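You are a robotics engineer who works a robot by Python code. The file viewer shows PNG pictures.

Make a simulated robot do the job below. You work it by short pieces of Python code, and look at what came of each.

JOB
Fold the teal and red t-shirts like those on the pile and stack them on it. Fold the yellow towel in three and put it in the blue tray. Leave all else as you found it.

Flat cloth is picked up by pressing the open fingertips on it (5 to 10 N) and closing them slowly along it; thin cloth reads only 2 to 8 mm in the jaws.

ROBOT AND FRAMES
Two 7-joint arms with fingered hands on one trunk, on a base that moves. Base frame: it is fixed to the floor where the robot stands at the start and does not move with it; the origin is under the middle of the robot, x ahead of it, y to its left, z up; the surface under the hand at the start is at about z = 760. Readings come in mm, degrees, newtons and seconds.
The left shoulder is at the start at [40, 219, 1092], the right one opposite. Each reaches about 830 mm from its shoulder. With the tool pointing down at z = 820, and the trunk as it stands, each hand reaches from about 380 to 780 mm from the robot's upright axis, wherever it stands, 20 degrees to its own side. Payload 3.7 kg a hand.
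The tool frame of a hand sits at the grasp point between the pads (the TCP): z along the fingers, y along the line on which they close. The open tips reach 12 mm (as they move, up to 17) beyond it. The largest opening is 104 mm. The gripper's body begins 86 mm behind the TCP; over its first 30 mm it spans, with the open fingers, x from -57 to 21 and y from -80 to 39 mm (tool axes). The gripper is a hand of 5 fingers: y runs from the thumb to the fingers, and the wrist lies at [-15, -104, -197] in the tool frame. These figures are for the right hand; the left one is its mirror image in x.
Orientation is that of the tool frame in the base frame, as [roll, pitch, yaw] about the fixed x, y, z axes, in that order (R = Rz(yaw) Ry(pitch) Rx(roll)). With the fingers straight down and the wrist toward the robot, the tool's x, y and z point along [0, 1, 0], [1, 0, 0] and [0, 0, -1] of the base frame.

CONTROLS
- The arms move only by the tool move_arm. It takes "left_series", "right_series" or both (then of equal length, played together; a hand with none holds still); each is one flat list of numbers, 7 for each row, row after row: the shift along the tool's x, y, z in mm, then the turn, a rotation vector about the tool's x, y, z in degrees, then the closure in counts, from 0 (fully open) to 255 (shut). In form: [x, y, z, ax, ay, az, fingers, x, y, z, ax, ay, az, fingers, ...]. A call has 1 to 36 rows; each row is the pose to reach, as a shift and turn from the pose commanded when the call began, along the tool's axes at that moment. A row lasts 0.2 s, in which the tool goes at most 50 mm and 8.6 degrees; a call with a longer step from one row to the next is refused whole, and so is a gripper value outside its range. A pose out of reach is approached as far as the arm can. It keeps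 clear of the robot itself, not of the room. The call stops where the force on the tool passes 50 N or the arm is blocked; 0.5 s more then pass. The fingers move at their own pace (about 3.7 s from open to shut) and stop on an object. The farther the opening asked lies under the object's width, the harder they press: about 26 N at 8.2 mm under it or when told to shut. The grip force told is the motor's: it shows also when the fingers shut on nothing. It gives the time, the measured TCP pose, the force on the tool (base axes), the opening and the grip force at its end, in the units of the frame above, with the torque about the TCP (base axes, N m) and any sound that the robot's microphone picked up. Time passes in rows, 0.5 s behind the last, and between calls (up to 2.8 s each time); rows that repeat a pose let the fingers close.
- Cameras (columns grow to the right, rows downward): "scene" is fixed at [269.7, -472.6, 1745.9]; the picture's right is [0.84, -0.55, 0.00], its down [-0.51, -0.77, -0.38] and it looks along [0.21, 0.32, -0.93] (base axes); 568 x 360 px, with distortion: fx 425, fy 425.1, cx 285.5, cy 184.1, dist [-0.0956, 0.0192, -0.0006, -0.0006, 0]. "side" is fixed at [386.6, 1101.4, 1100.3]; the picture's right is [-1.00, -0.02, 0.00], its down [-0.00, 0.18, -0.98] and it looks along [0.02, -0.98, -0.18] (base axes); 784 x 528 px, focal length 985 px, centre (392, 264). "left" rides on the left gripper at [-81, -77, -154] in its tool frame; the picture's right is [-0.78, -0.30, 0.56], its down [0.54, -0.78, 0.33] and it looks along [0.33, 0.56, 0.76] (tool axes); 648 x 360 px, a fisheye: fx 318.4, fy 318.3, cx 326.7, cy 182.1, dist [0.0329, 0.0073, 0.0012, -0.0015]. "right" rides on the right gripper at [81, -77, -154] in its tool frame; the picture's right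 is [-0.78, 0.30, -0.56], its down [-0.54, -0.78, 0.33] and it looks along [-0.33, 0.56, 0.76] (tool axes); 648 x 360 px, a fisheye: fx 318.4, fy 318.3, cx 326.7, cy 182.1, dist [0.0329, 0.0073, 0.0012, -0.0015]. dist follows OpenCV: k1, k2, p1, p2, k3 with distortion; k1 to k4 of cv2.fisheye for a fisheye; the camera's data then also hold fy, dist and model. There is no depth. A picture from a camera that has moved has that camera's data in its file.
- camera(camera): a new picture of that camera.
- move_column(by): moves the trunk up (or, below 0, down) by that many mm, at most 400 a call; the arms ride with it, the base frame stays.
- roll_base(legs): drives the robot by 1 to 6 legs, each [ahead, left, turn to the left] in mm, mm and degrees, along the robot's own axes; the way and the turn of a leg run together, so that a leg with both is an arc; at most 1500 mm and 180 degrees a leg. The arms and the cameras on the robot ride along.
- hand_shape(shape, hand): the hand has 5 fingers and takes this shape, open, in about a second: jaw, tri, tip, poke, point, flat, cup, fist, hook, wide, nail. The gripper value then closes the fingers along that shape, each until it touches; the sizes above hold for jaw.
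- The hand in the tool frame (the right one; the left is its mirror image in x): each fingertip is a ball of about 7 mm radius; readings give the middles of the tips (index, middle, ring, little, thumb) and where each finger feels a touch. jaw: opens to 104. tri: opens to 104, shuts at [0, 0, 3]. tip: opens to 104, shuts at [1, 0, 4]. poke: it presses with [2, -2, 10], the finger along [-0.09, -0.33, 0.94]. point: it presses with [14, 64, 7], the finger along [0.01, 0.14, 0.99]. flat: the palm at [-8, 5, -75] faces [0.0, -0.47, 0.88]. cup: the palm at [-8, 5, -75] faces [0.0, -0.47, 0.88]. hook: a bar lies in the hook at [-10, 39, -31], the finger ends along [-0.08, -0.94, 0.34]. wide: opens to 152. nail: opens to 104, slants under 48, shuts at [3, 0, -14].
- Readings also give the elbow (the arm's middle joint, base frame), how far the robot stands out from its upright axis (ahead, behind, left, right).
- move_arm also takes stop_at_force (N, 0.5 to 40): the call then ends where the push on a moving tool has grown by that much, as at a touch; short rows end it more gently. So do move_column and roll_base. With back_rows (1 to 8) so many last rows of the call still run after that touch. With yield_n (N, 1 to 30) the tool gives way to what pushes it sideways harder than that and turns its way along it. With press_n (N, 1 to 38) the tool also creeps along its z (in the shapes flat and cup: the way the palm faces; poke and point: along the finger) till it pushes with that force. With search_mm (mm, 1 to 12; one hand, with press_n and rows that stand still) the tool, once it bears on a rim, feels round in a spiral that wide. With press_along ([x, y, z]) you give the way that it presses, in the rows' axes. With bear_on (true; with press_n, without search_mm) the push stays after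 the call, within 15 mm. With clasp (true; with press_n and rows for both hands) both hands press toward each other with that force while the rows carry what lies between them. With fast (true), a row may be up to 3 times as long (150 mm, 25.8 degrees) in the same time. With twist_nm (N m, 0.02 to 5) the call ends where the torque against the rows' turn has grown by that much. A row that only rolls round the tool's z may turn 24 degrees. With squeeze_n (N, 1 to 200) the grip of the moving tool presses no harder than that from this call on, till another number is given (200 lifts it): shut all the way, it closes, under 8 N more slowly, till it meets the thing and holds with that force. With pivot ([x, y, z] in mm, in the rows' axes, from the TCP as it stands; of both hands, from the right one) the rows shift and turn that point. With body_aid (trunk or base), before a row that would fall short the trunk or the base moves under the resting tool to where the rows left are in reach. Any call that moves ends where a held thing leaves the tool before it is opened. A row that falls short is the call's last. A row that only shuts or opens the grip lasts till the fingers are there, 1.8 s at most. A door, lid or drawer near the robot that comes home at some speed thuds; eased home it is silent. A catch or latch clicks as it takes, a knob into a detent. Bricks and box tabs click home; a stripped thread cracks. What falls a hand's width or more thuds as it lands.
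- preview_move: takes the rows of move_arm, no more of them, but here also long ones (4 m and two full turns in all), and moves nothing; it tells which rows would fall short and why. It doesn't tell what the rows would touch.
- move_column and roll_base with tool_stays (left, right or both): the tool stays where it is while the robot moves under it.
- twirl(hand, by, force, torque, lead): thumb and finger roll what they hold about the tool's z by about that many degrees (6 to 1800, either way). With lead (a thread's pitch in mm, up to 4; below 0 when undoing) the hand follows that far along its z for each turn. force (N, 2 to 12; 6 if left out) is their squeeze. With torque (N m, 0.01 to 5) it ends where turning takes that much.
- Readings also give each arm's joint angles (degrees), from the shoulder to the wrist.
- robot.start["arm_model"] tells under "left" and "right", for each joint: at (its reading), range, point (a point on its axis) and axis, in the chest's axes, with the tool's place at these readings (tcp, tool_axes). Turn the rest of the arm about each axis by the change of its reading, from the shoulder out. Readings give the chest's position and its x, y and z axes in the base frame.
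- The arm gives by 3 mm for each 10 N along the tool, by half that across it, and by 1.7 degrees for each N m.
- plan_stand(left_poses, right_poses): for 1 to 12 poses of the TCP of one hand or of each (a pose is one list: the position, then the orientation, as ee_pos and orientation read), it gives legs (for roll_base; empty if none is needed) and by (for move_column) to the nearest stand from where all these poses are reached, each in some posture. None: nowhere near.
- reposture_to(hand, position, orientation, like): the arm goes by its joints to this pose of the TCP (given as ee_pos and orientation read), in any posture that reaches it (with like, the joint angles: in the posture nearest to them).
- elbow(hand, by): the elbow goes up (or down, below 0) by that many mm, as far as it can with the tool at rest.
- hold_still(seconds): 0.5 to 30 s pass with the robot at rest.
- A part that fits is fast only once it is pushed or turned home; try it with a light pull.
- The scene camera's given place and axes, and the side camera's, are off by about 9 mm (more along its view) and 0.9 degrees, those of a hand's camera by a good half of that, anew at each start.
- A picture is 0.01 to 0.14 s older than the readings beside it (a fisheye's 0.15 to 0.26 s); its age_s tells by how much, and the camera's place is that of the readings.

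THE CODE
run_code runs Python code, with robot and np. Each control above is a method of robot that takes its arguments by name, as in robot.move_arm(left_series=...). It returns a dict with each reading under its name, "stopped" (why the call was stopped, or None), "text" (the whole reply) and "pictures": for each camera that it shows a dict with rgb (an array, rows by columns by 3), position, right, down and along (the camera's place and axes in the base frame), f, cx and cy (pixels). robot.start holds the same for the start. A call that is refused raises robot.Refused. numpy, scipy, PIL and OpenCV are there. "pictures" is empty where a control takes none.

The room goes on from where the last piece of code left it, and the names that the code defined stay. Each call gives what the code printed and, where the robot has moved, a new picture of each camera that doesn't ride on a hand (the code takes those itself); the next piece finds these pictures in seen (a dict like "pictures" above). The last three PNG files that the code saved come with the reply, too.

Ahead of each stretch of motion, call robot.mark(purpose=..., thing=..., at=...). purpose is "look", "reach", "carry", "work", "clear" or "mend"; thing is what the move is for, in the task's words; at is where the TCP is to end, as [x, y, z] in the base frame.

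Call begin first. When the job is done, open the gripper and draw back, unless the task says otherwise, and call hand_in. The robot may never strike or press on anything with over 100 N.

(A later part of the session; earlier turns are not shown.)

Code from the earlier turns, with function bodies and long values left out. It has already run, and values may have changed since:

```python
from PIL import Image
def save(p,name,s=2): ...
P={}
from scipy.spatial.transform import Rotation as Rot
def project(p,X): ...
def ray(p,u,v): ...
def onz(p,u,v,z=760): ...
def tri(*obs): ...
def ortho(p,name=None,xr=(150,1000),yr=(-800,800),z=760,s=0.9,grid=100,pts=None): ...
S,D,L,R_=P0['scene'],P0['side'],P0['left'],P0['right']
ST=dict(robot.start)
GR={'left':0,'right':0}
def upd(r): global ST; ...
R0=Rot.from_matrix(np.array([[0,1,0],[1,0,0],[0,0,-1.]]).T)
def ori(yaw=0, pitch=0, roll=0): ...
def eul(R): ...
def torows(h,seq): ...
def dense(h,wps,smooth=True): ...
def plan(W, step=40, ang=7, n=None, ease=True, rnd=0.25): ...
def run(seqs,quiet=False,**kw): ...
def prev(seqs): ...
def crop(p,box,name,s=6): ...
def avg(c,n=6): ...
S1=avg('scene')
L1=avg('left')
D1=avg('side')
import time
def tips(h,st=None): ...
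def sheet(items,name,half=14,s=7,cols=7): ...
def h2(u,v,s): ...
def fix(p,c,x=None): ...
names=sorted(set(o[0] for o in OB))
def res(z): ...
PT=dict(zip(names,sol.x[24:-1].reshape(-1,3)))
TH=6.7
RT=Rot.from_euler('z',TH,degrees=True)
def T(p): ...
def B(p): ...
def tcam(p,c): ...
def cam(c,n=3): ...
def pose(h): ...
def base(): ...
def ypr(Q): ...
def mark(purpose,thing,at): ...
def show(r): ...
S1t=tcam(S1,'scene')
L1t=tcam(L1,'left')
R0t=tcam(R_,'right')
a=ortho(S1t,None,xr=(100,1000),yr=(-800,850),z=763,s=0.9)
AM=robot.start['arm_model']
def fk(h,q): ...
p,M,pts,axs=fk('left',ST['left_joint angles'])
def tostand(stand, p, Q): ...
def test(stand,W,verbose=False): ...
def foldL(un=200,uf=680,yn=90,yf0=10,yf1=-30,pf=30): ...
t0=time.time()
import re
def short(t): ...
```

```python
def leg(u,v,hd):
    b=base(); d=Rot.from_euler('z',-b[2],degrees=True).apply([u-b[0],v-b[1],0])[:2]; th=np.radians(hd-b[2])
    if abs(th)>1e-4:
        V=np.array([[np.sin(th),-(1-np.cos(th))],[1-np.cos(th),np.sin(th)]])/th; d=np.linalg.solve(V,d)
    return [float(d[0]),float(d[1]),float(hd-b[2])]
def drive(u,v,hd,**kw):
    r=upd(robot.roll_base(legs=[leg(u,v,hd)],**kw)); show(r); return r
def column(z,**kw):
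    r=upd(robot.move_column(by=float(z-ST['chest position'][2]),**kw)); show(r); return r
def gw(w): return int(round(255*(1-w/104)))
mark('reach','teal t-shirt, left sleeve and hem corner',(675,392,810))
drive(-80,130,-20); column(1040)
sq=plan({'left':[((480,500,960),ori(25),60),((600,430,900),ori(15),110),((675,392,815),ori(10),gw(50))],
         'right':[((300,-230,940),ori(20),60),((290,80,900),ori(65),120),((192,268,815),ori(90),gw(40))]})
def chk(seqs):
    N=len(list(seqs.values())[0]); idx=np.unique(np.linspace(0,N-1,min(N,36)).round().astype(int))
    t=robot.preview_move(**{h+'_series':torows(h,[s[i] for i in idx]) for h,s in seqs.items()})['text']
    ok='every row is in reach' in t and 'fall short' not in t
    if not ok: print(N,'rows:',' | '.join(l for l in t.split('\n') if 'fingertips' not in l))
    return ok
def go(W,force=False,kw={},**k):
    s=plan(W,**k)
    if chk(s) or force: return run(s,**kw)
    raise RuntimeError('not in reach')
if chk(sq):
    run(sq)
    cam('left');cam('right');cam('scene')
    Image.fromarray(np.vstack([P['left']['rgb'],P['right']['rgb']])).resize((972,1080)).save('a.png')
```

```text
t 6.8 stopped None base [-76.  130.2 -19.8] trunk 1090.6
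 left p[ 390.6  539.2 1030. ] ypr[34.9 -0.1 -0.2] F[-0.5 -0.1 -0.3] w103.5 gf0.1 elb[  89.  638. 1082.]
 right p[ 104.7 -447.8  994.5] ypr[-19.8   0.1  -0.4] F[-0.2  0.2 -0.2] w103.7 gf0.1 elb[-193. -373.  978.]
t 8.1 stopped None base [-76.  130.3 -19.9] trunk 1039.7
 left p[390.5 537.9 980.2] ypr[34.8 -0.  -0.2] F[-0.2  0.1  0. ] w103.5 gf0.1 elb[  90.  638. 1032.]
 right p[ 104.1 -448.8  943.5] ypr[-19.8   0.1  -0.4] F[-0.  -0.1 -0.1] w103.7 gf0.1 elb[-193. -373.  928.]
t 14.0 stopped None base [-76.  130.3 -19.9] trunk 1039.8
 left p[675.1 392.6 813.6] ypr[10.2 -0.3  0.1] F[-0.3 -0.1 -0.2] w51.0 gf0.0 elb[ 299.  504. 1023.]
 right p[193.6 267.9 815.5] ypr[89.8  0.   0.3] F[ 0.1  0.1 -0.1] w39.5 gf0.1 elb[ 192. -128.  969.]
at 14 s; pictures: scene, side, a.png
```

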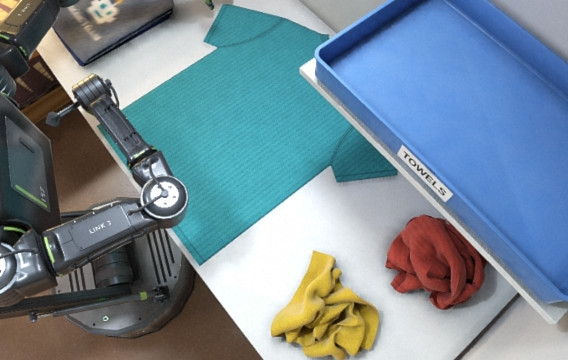

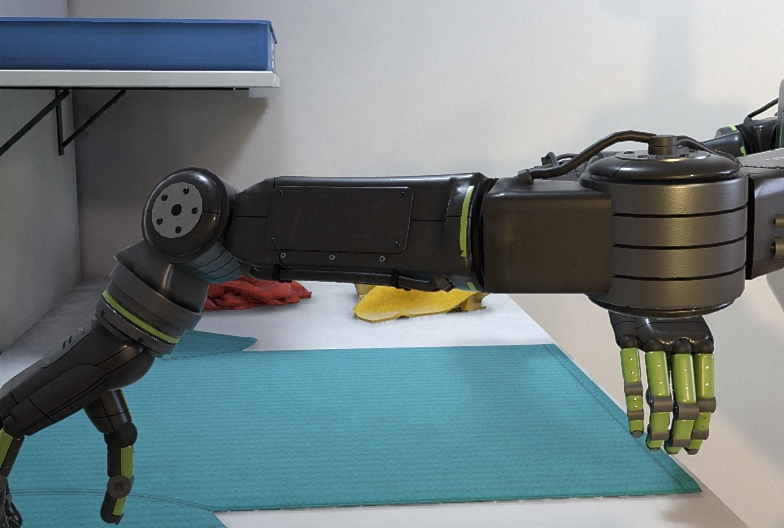

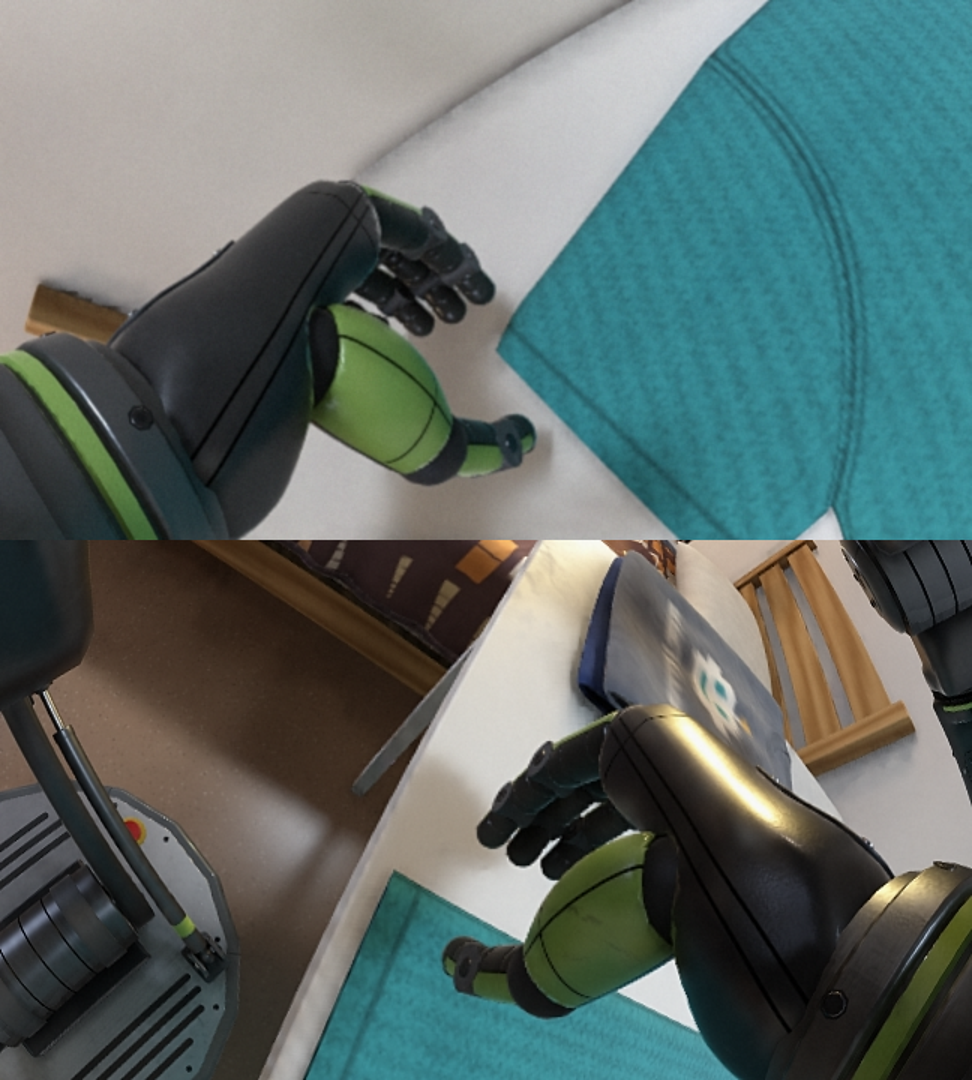

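```python
def tipsT(h):
    p,Q=pose(h); return p+Q.apply(np.array(ST[h+'_fingertips']))
def near(h,c=None,half=150,z=763,s=2.0,pts=None):
    c=pose(h)[0] if c is None else c
    return ortho(P[h],None,xr=(c[0]-half,c[0]+half),yr=(c[1]-half,c[1]+half),z=z,s=s,grid=50,pts=tipsT(h) if pts is None else pts)
def hcat(ims,name='a.png'):
    H=max(i.shape[0] for i in ims); Image.fromarray(np.hstack([np.pad(i,((0,H-i.shape[0]),(0,4),(0,0))) for i in ims])).save(name)
hcat([near('left'),near('right')]); print(tipsT('left'),tipsT('right'))
```

```text
[[708.2 392.  809.5]
 [705.  409.3 808.6]
 [702.9 425.  813.7]
 [702.  440.4 825.5]
 [642.8 386.7 811.2]] [[187.2 294.3 811.3]
 [204.3 294.9 811.8]
 [220.8 295.8 815.2]
 [237.1 298.  827.9]
 [193.1 239.7 812.7]]
at 14 s; pictures: a.png
```

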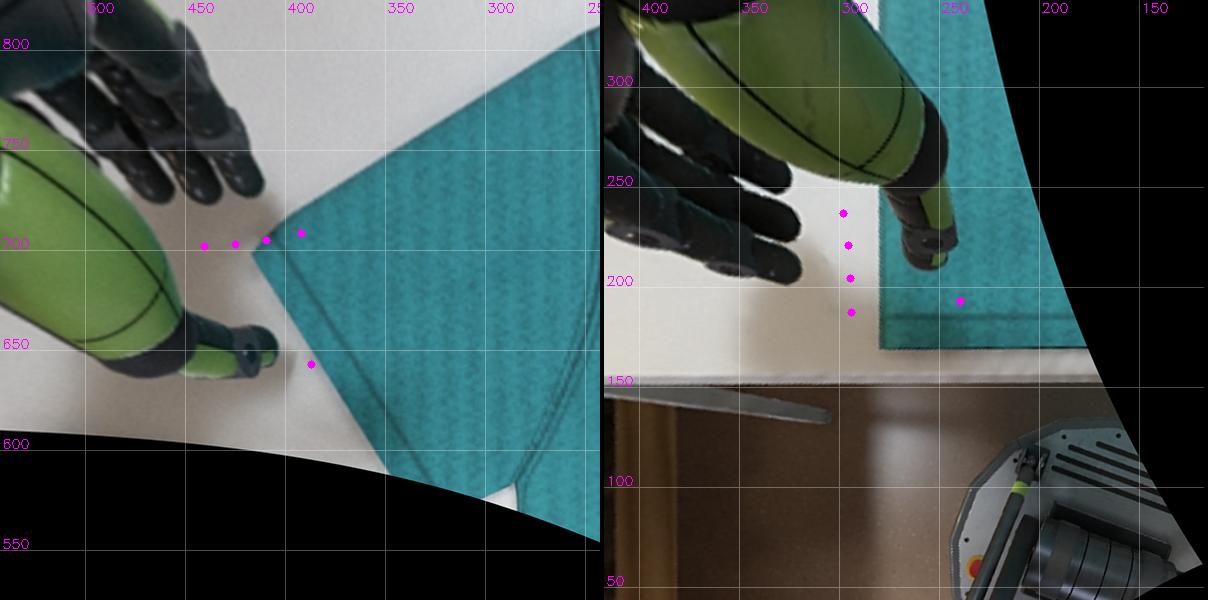

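```python
def pinch(hs,press=6,shift={},pre=4,w_end=0,rate=4.5,**kw):
    n=max(int(np.ceil((255-GR[h])/255*104/rate)) for h in hs); seqs={}
    for h in hs:
        p,Q=pose(h); s=np.array(shift.get(h,(0,0,0)),float)
        seqs[h]=[(p,Q,GR[h])]*pre+[(p+s*(i+1)/n,Q,GR[h]+(255-GR[h])*(i+1)/n) for i in range(n)]+[(p+s,Q,255)]*3
    return run(seqs,press_n=press,**kw)
go({'left':[((686,381,779),ori(10),gw(44))],'right':[((190,257,779),ori(90),gw(30))]},step=14,n=4)
r=pinch(['left','right'],shift={'right':(0,-8,0)})
print(r['text'])
cam('left');cam('right')
Image.fromarray(np.vstack([P['left']['rgb'],P['right']['rgb']])).resize((972,1080)).save('a.png')
```

```text
t 15.2 stopped None base [-76.  130.3 -19.9] trunk 1040.2
 left p[686.1 381.7 779.6] ypr[10.1  0.2  0. ] F[-0.1  0.  -0.1] w44.7 gf0.0 elb[ 308.  487. 1009.]
 right p[189.9 257.  778.7] ypr[90.3 -0.  -0.3] F[0.  0.2 0. ] w29.4 gf0.0 elb[ 187. -142.  957.]
t 21.5 stopped None base [-76.  130.3 -19.8] trunk 1040.2
 left p[686.7 381.3 774.8] ypr[10.1  0.6 -0.3] F[-1.5 -0.7  6.8] w5.5 gf25.9 elb[ 308.  486. 1006.]
 right p[189.7 249.9 772.1] ypr[90.3  0.3 -0.4] F[0.7 1.1 6.2] w5.5 gf26.1 elb[ 184. -150.  952.]
t: 21.5
left_ee_pos: [637.5, 458.8, 774.8]
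left_orientation: [179.4, 0.3, 106.8]
left_contact_force: [-1.4, -0.9, 6.8]
left_mean force: [-1.07, -0.23, 7.18]
left_ft_torque: [-0.04, -0.11, -0.01]
left_gripper_width: 5.5
left_gripper_force: 25.9
left_shape: jaw
left_fingertips: [[-6.0, 11.6, 4.3], [10.5, 8.6, 3.5], [28.5, 5.9, -0.4], [42.8, 7.9, -11.7], [-2.3, -2.0, -0.6]]
left_joint angles: [79.8, 54.2, -85.8, 60.1, -119.3, 54.4, -133.9]
left_elbow: [249.0, 519.0, 1005.9]
right_ee_pos: [159.3, 270.3, 772.1]
right_orientation: [179.7, 0.4, -173.0]
right_contact_force: [0.6, 1.2, 6.2]
right_mean force: [0.36, 0.93, 6.19]
right_ft_torque: [0.01, -0.02, -0.01]
right_gripper_width: 5.5
right_gripper_force: 26.1
right_shape: jaw
right_fingertips: [[7.8, 10.1, 4.5], [-12.4, 10.5, 2.9], [-27.1, 5.9, 0.8], [-41.4, 7.0, -11.9], [0.2, -3.7, 1.1]]
right_joint angles: [73.6, -4.3, -91.3, 106.4, 74.1, -57.1, -0.3]
right_elbow: [200.1, -127.1, 951.9]
left joints allow a turn about the tool's z of: [20.0, -60.0]
right joints allow a turn about the tool's z of: [60.0, -70.0]
trunk travel left (down, up): [-278.0, 194.0]
robot x, y, heading: [-90.7, 120.5, -13.1]
stands out: [670.0, 410.0, 560.0, 280.0]
chest position: [-90.7, 124.9, 1040.2]
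chest axes: [[0.9726, -0.2326, -0.0004], [0.2326, 0.9726, -0.0016], [0.0007, 0.0015, 1.0]]
at 22 s; pictures: scene, side, a.png
```

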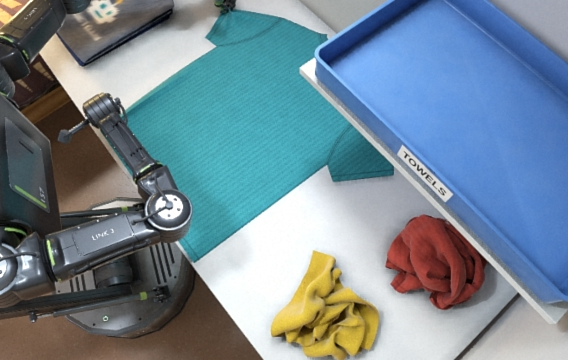

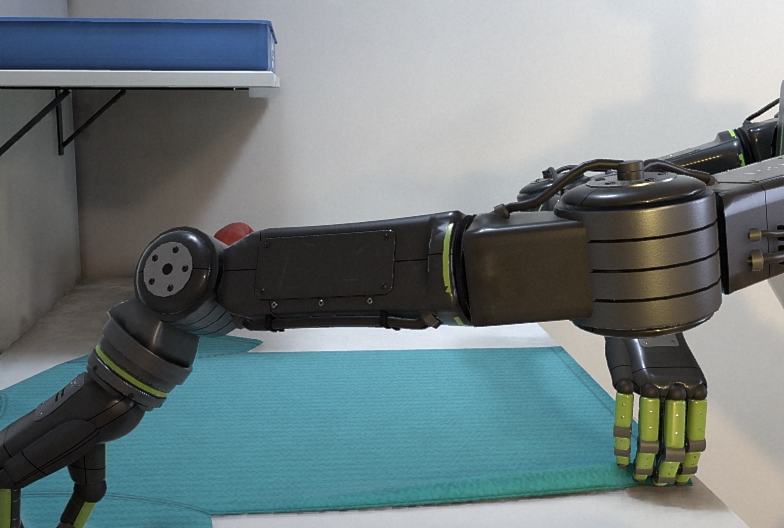

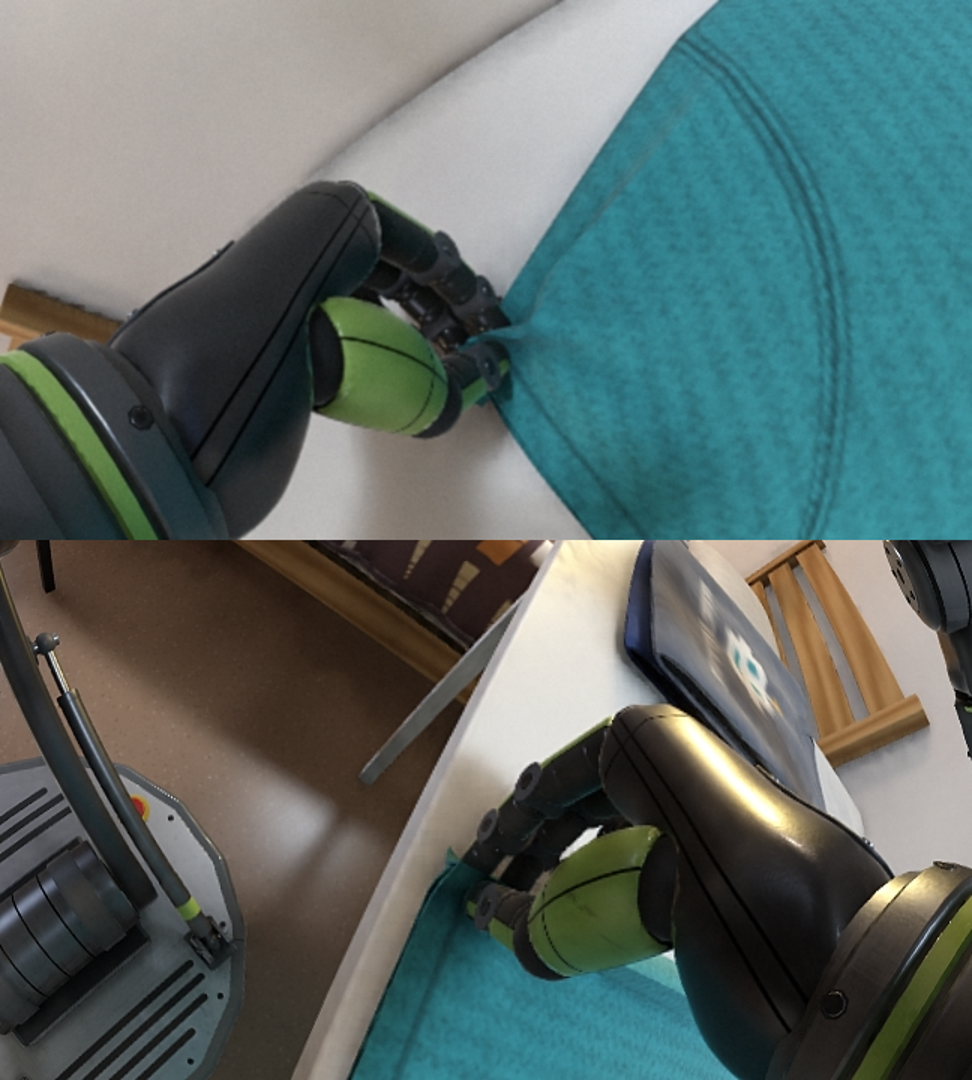

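```python
def top(name='o1.png',xr=(100,950),yr=(-500,600),s=1.0,z=763,c='scene',pts=None):
    return ortho(cam(c),name,xr=xr,yr=yr,z=z,s=s,pts=pts)
top(); cam('side'); crop(P['side'],(0,300,784,528),'b.png',1.8)
```

```text
at 22 s; pictures: o1.png, b.png
```

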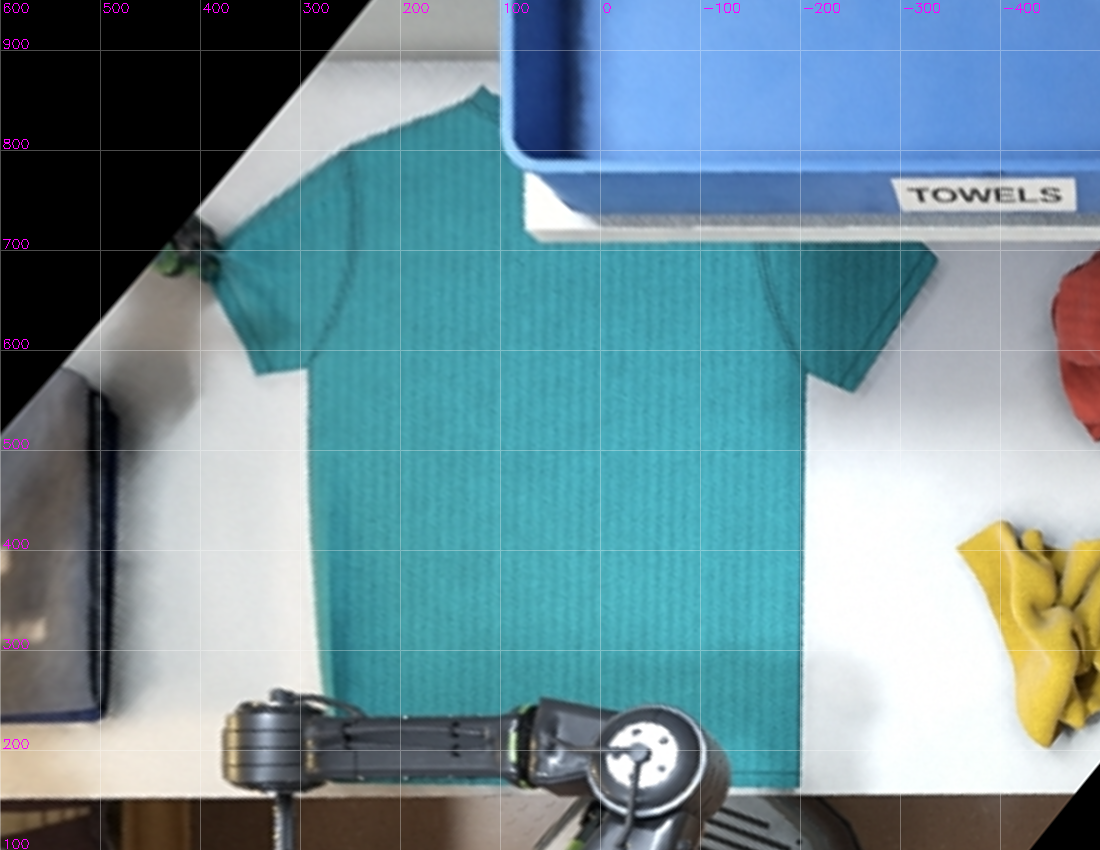

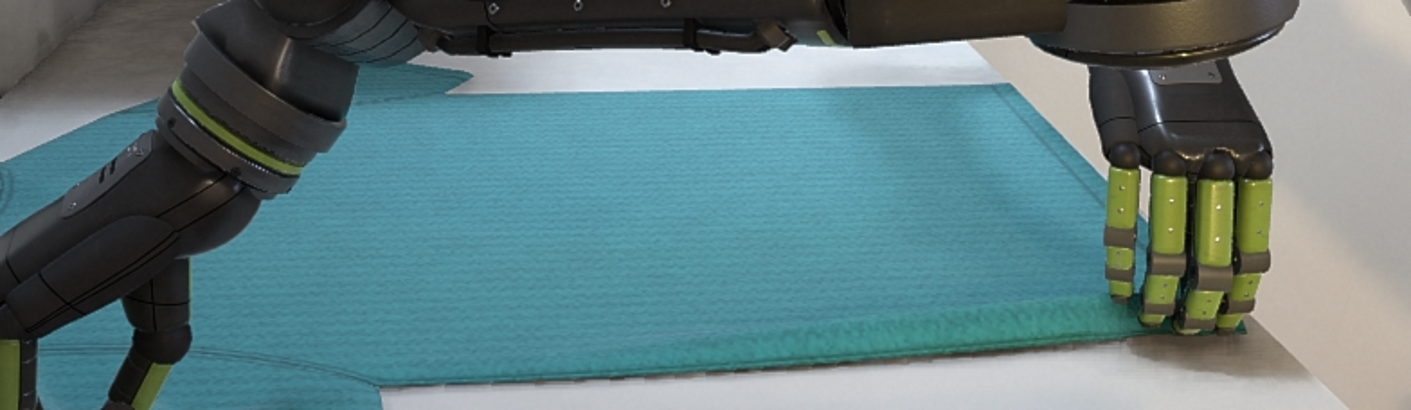

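```python
mark('work','teal t-shirt, fold left side',(686,-12,790))
W1={'left':[((686,345,845),ori(5,8,5)),((686,270,900),ori(0,15,12)),((686,177,925),ori(-5,20,20))],
    'right':[((190,238,803),ori(90,0)),((190,213,823),ori(90,5)),((190,183,832),ori(90,12))]}
W2={'left':[((686,90,895),ori(-12,25,26)),((686,20,845),ori(-18,28,30)),((686,-12,792),ori(-20,28,32))],
    'right':[((190,153,823),ori(90,20)),((190,130,805),ori(90,27)),((190,116,786),ori(90,32))]}
print(chk(plan({h:W1[h]+W2[h] for h in W1},step=25)))
go(W1,step=25)
top(s=0.8); cam('left');cam('right'); hcat([P['left']['rgb'],P['right']['rgb']])
```

```text
True
t 24.7 stopped None base [-76.  130.3 -19.8] trunk 1040.3
 left p[686.  176.4 919.7] ypr[-5.4 19.7 20.1] F[-0.1  0.  -0.4] w4.9 gf25.8 elb[ 350.  379. 1057.]
 right p[190.2 182.3 829.4] ypr[90.  11.6  0.3] F[ 0.4  0.3 -0.4] w1.8 gf26.1 elb[ 147. -243.  947.]
at 25 s; pictures: scene, side, o1.png, a.png
```

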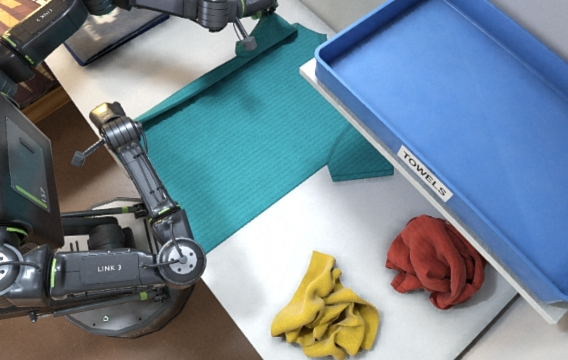

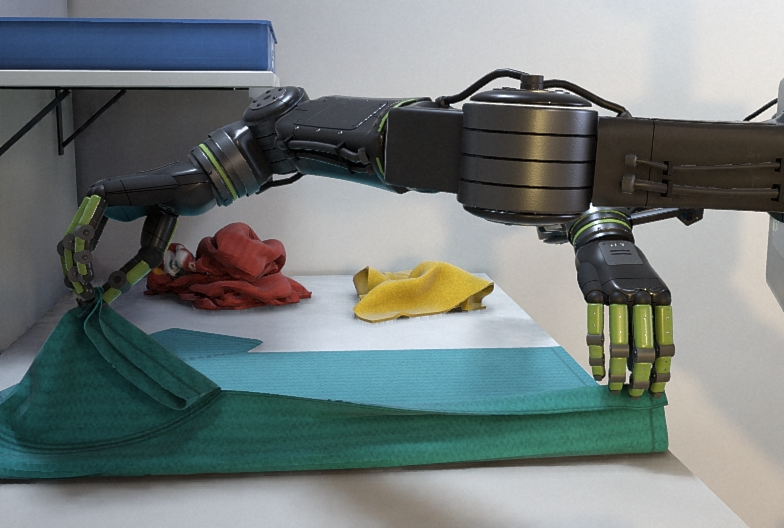

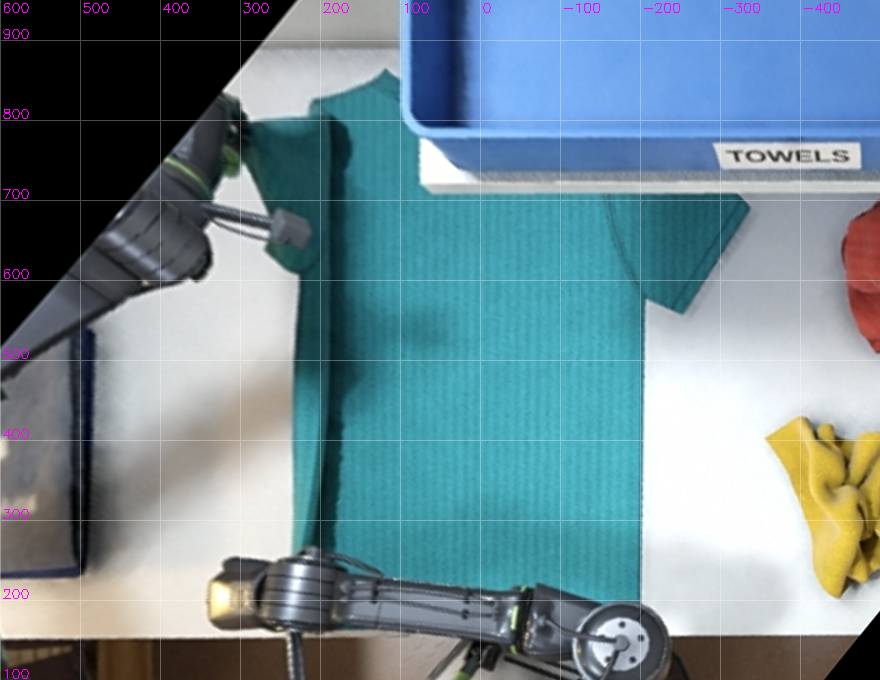

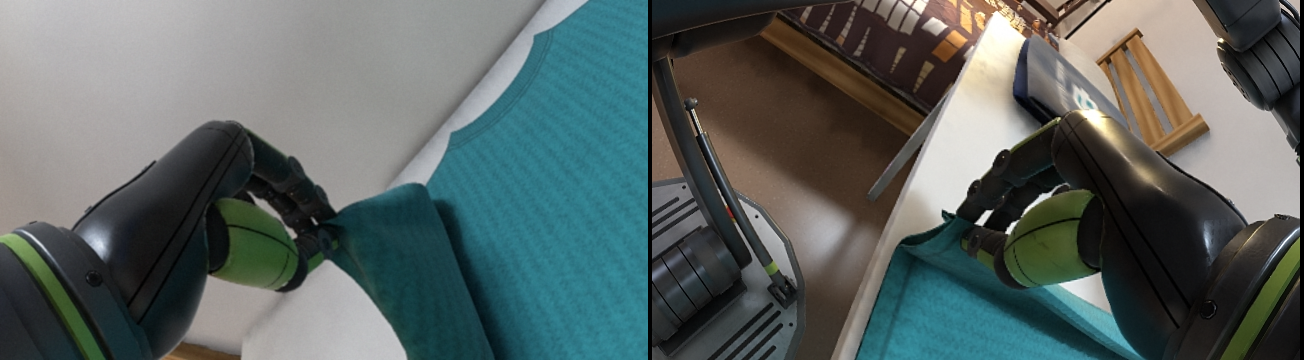

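```python
go(W2,step=25)
top(s=0.8); cam('left');cam('right'); hcat([P['left']['rgb'],P['right']['rgb']])
```

```text
t 28.6 stopped None base [-76.  130.3 -19.9] trunk 1041.5
 left p[686.  -11.7 792.1] ypr[-19.7  27.8  31.7] F[-0.7 -0.2 -0.4] w4.9 gf26.5 elb[315. 181. 989.]
 right p[189.5 116.1 785.8] ypr[89.8 31.9 -0.1] F[ 0.9  0.5 -0.3] w0.0 gf25.9 elb[  30. -312.  870.]
at 29 s; pictures: scene, side, o1.png, a.png
```

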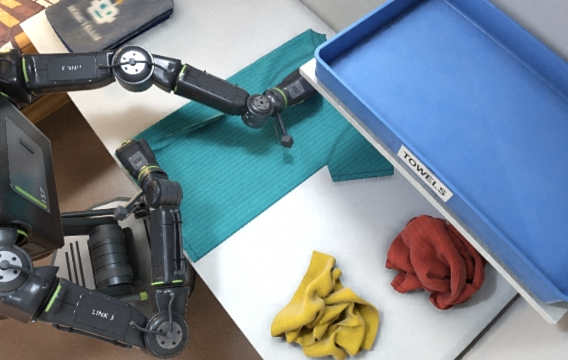

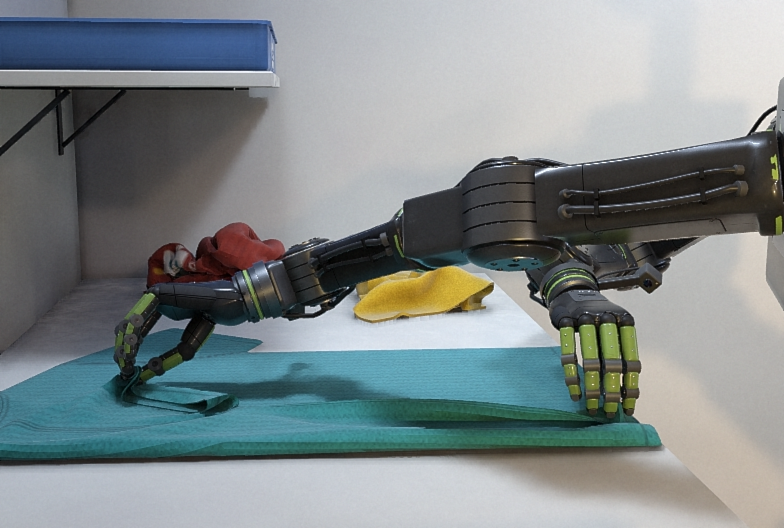

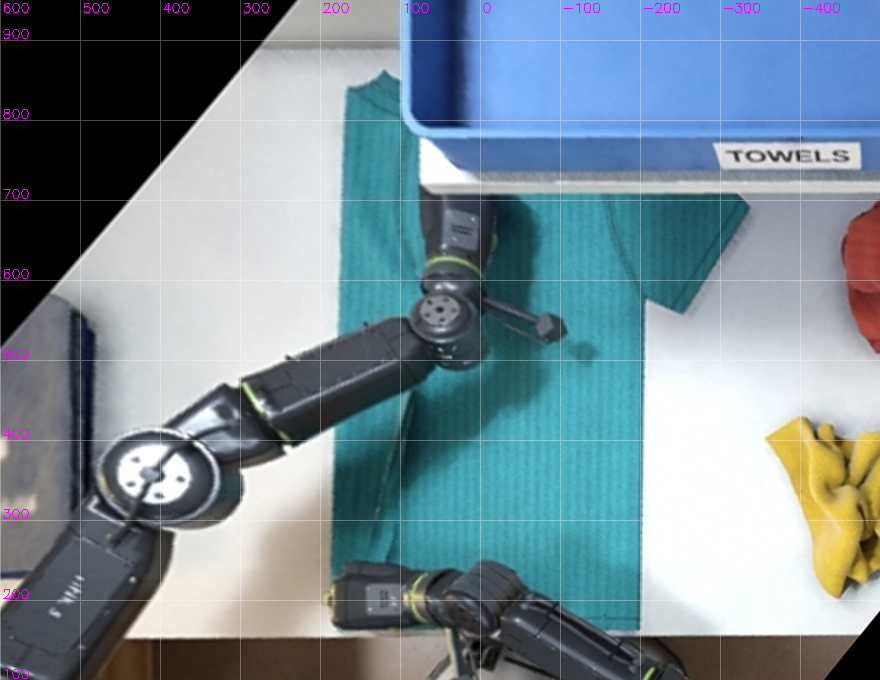

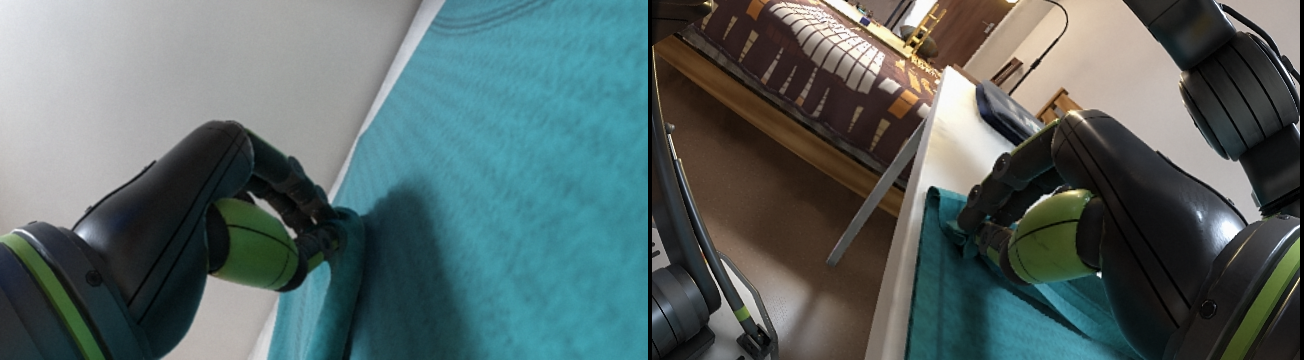

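```python
mark('clear','teal t-shirt',(600,100,900))
pl,Ql=pose('left');pr,Qr=pose('right')
def lin(h,a,b,Q,g0,g1,n): return [(np.array(a,float)+(np.array(b,float)-a)*(i+1)/n,Q,g0+(g1-g0)*(i+1)/n) for i in range(n)]
sq={'left':lin('left',pl,pl+[0,-14,6],Ql,235,gw(34),7)+lin('left',pl+[0,-14,6],pl+[-5,-30,50],Ql,gw(34),gw(40),3)+lin('left',pl+[-5,-30,50],pl+[-30,-10,110],Ql,gw(40),gw(40),3),
    'right':lin('right',pr,pr+[0,-10,6],Qr,235,gw(30),7)+lin('right',pr+[0,-10,6],pr+[0,-45,45],Qr,gw(30),gw(36),3)+lin('right',pr+[0,-45,45],pr+[10,-110,90],Qr,gw(36),gw(40),3)}
if chk(sq): run(sq)
top(s=0.9); cam('side'); crop(P['side'],(0,300,784,528),'b.png',1.8)
```

```text
t 31.9 stopped None base [-76.  130.3 -19.9] trunk 1039.9
 left p[655.9 -22.3 901.7] ypr[-19.8  27.8  31.6] F[-0.3 -0.7  0.1] w39.0 gf0.0 elb[ 333.  214. 1061.]
 right p[199.6   5.5 875.9] ypr[89.8 32.1 -0.2] F[ 0.7  0.5 -0.5] w39.8 gf0.0 elb[ -13. -365.  926.]
at 32 s; pictures: scene, side, o1.png, b.png
```

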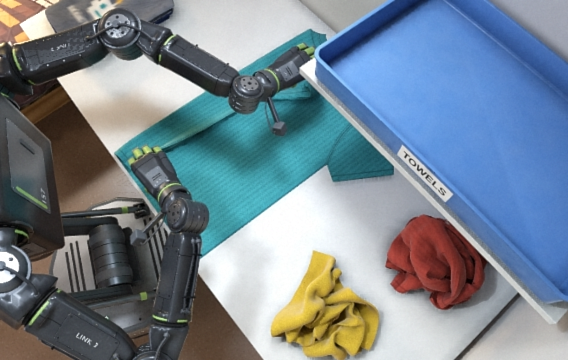

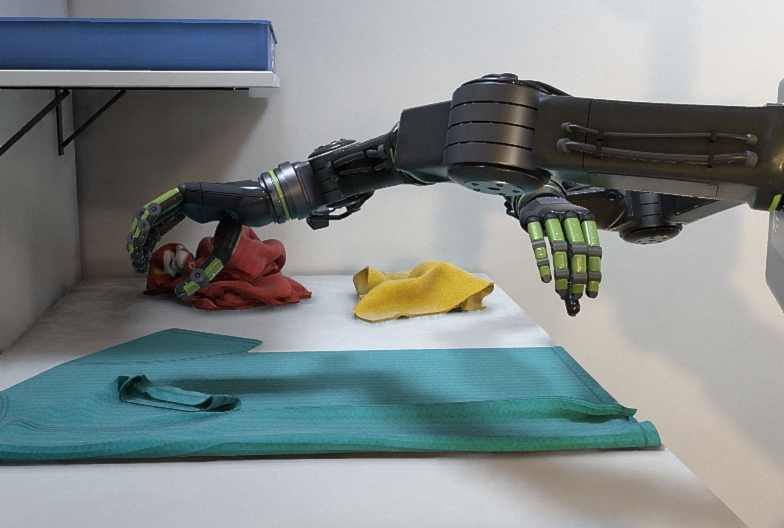

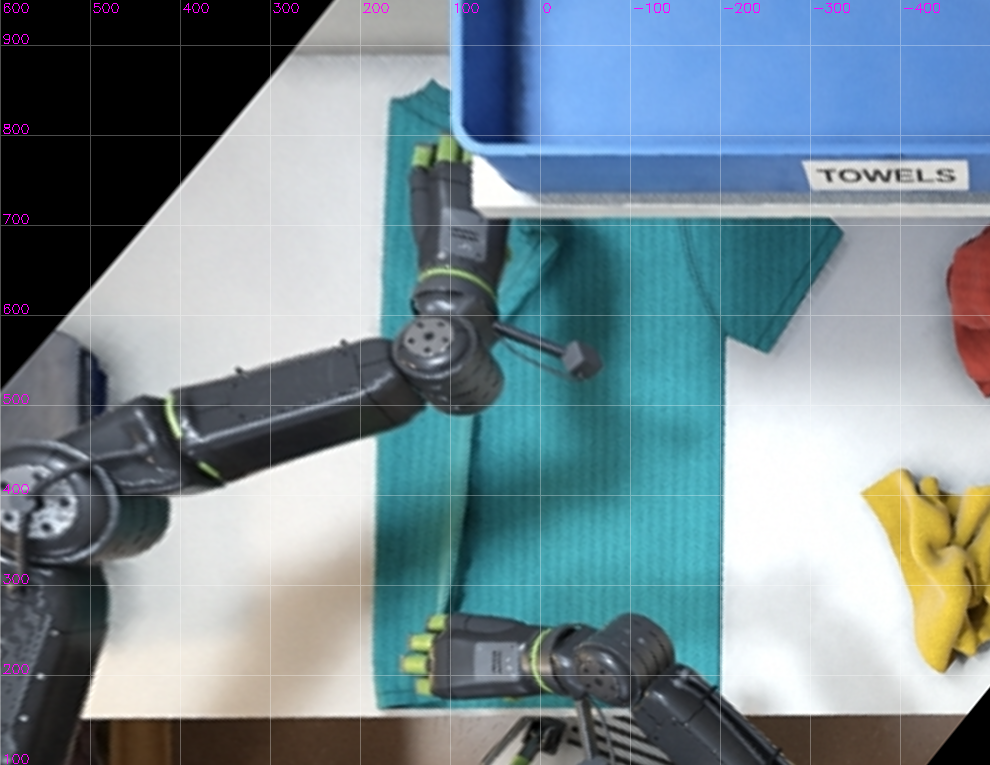

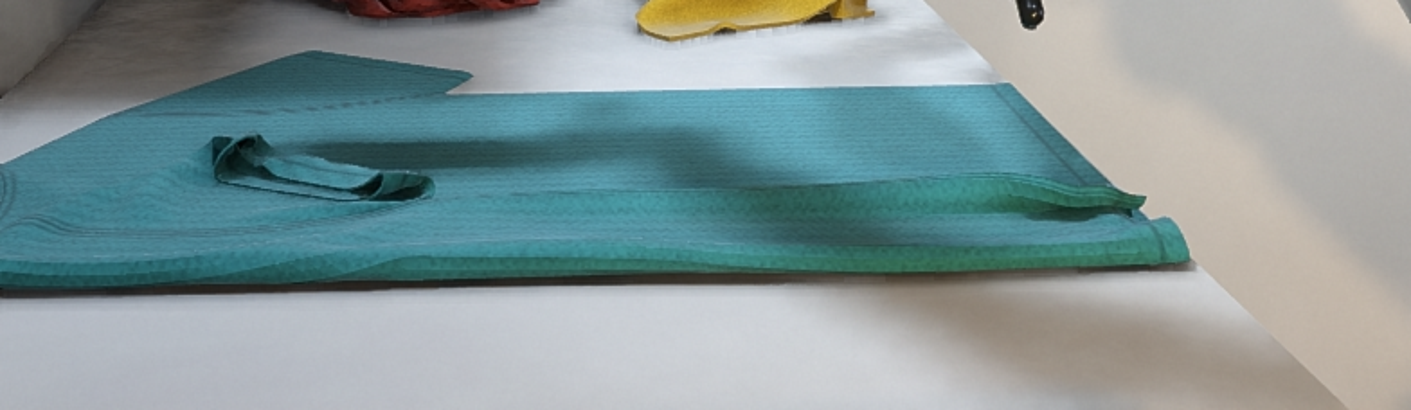

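```python
cam('left');cam('right'); 
crop(P['left'],(250,100,648,360),'a.png',3); crop(P['right'],(100,100,450,360),'b.png',3)
print(onz(P['side'],1143/1.8,300+198/1.8,785),onz(P['side'],1020/1.8,300+175/1.8,790), onz(P['side'],250/1.8,300+136/1.8,790),onz(P['side'],430/1.8,300+180/1.8,780))
```

```text
[174.  129.9 785. ] [236.   98.5 790. ] [687.  -16.3 790. ] [574.3  48.9 780. ]
at 32 s; pictures: a.png, b.png
```

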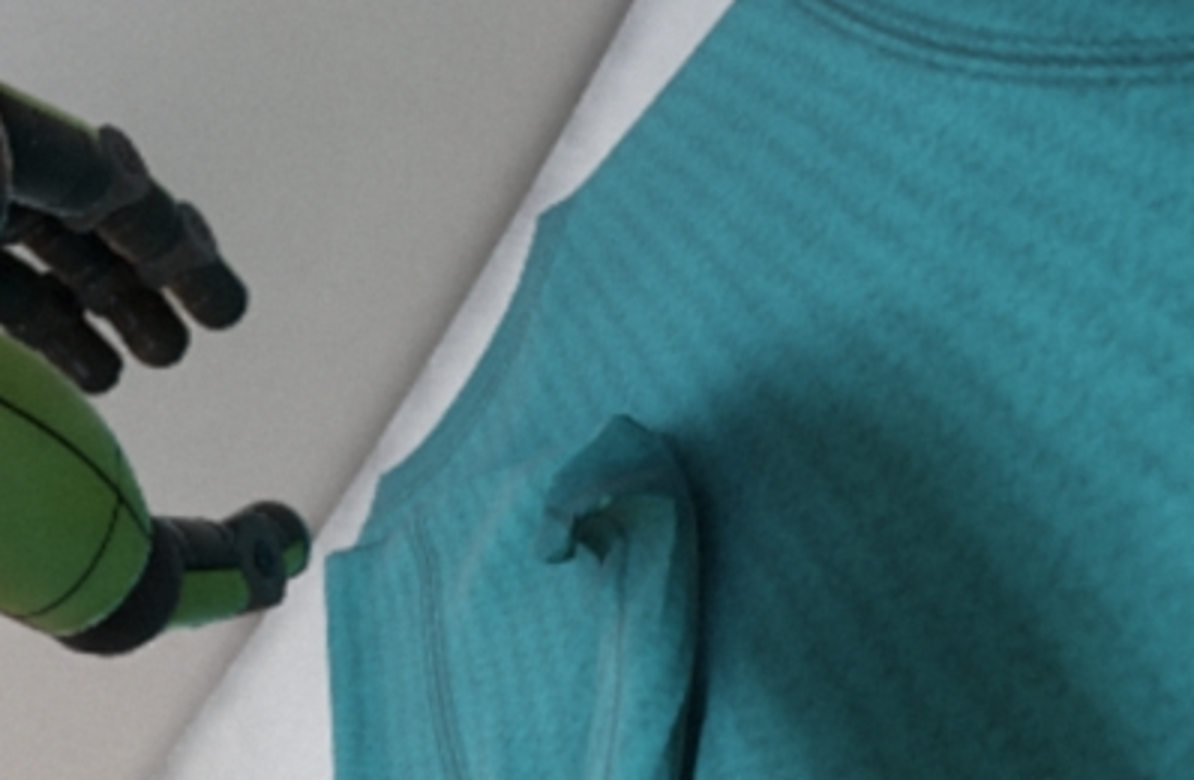

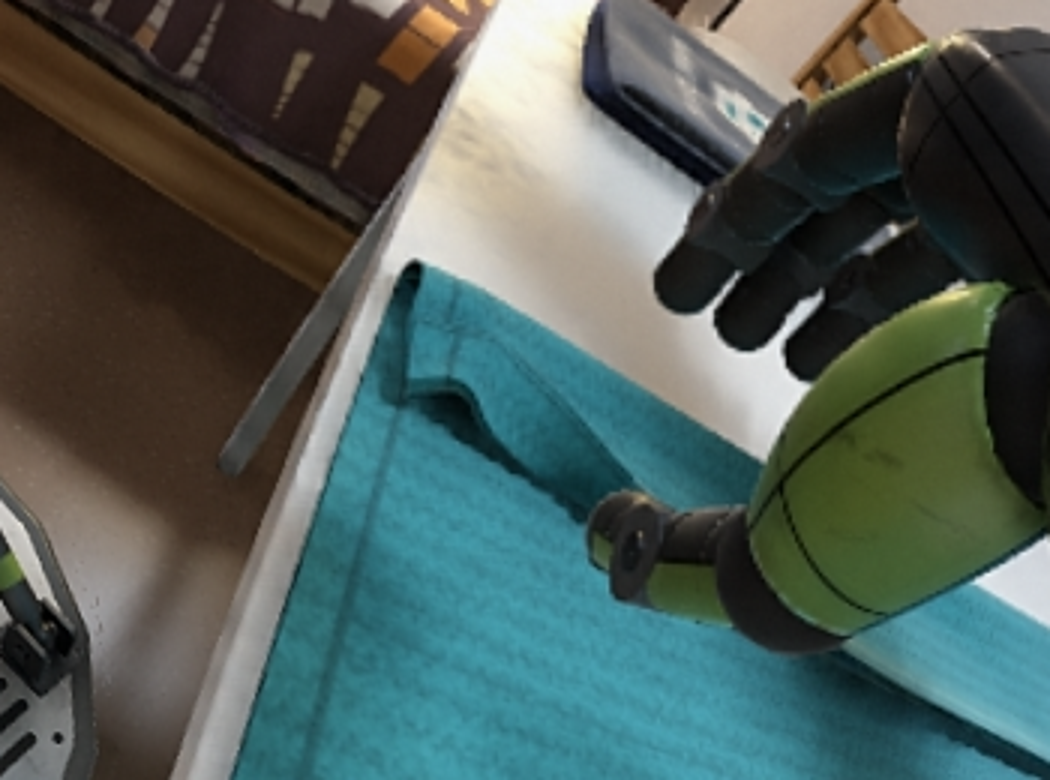

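```python
mark('work','teal t-shirt, smooth the left flap',(660,-70,790))
QL=ori(-22,22,8); QR=ori(90,0)
sq=plan({'left':[((675,45,840),ori(-18,22,12),200),((680,58,790),QL,240)],'right':[((198,130,840),ori(90,10),200),((198,160,786),QR,240)]},step=25)
s2={'left':lin('left',(680,58,790),(678,45,782),QL,240,240,2)+lin('left',(678,45,782),(662,-72,780),QL,240,240,8)+lin('left',(662,-72,780),(650,-80,830),QL,240,230,2),
    'right':lin('right',(198,160,786),(198,150,780),QR,240,240,2)+lin('right',(198,150,780),(198,52,778),QR,240,240,8)+lin('right',(198,52,778),(205,30,830),QR,240,230,2)}
sq={h:sq[h]+s2[h] for h in sq}
if chk(sq): run(sq)
top(s=0.9); cam('side'); crop(P['side'],(0,300,784,528),'b.png',1.8)
```

```text
t 37.2 stopped None base [-76.  130.2 -19.9] trunk 1039.9
 left p[649.8 -79.7 829.8] ypr[-21.9  21.8   8.2] F[ 0.2 -0.1 -0.6] w9.6 gf0.0 elb[ 337.  221. 1025.]
 right p[204.6  30.6 829.7] ypr[90.   0.3  0.1] F[0. 0. 0.] w10.7 gf0.0 elb[  83. -332.  995.]
at 37 s; pictures: scene, side, o1.png, b.png
```

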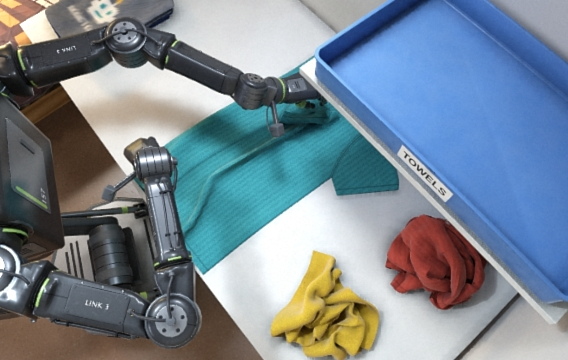

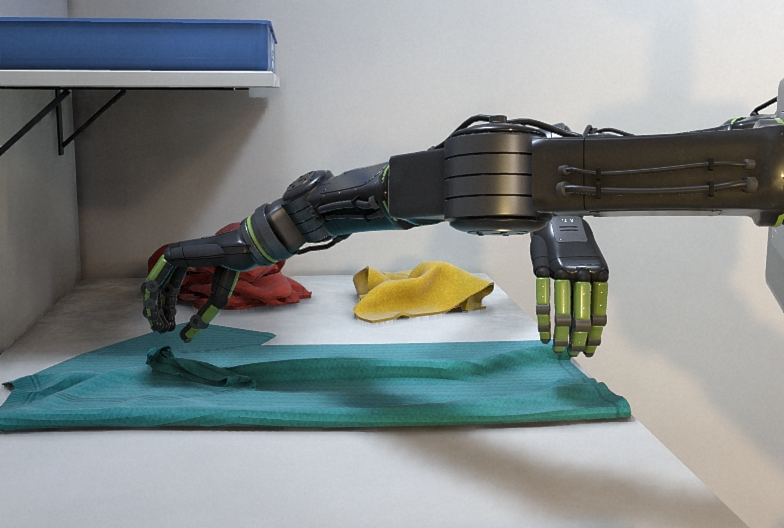

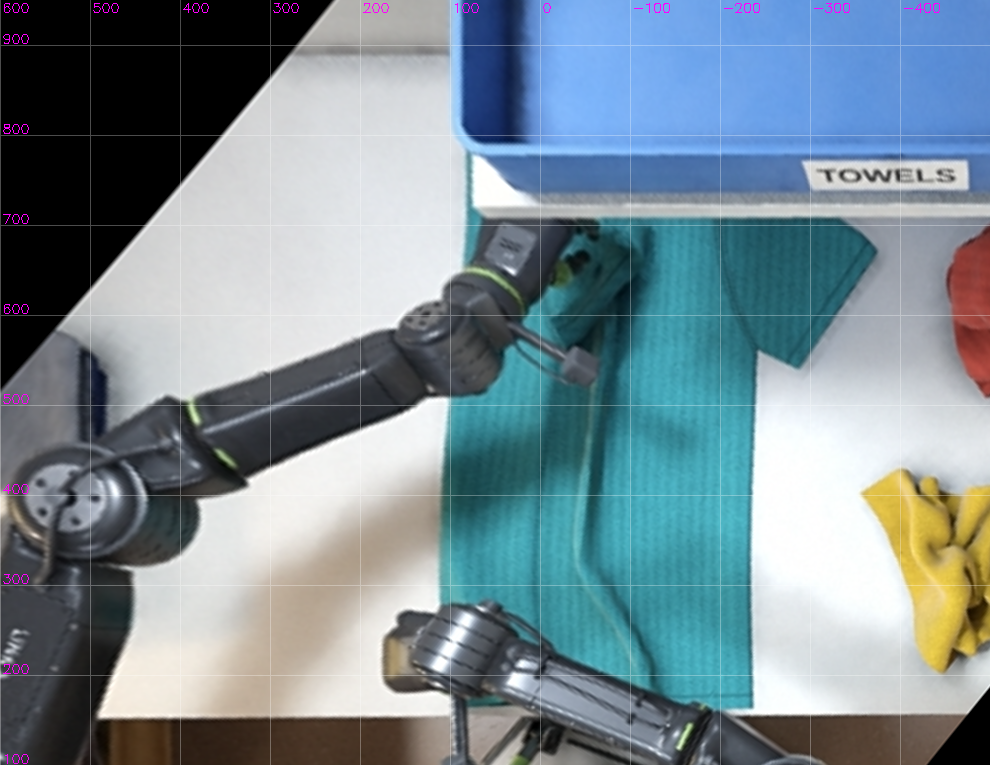

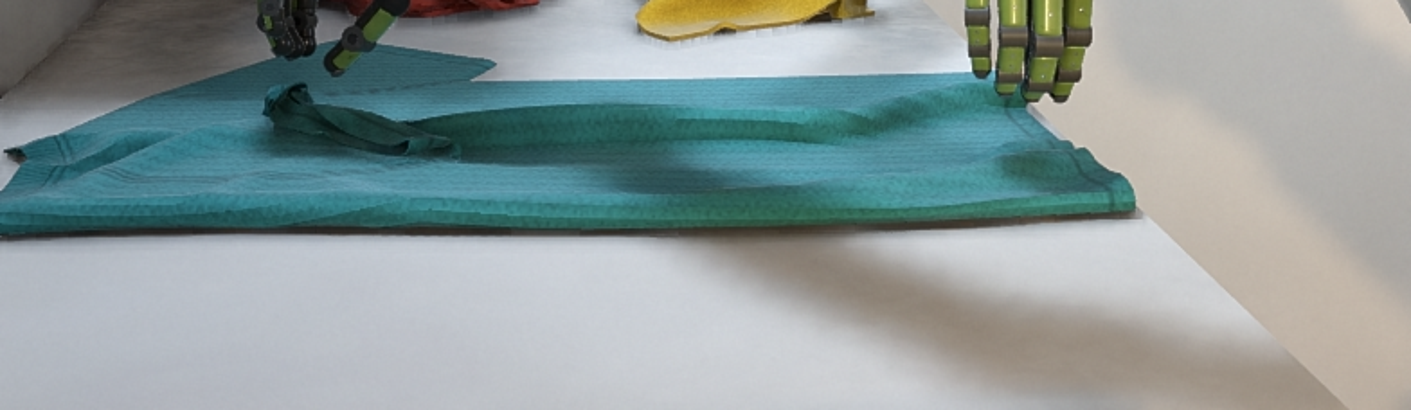

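```python
cam('left');cam('right'); 
crop(P['left'],(250,0,648,360),'a.png',2.4); crop(P['right'],(0,0,450,360),'b.png',2.4)
ortho(P['side'],'o1.png',xr=(100,950),yr=(-450,350),z=768,s=1.0)
```

```text
at 37 s; pictures: a.png, b.png, o1.png
```

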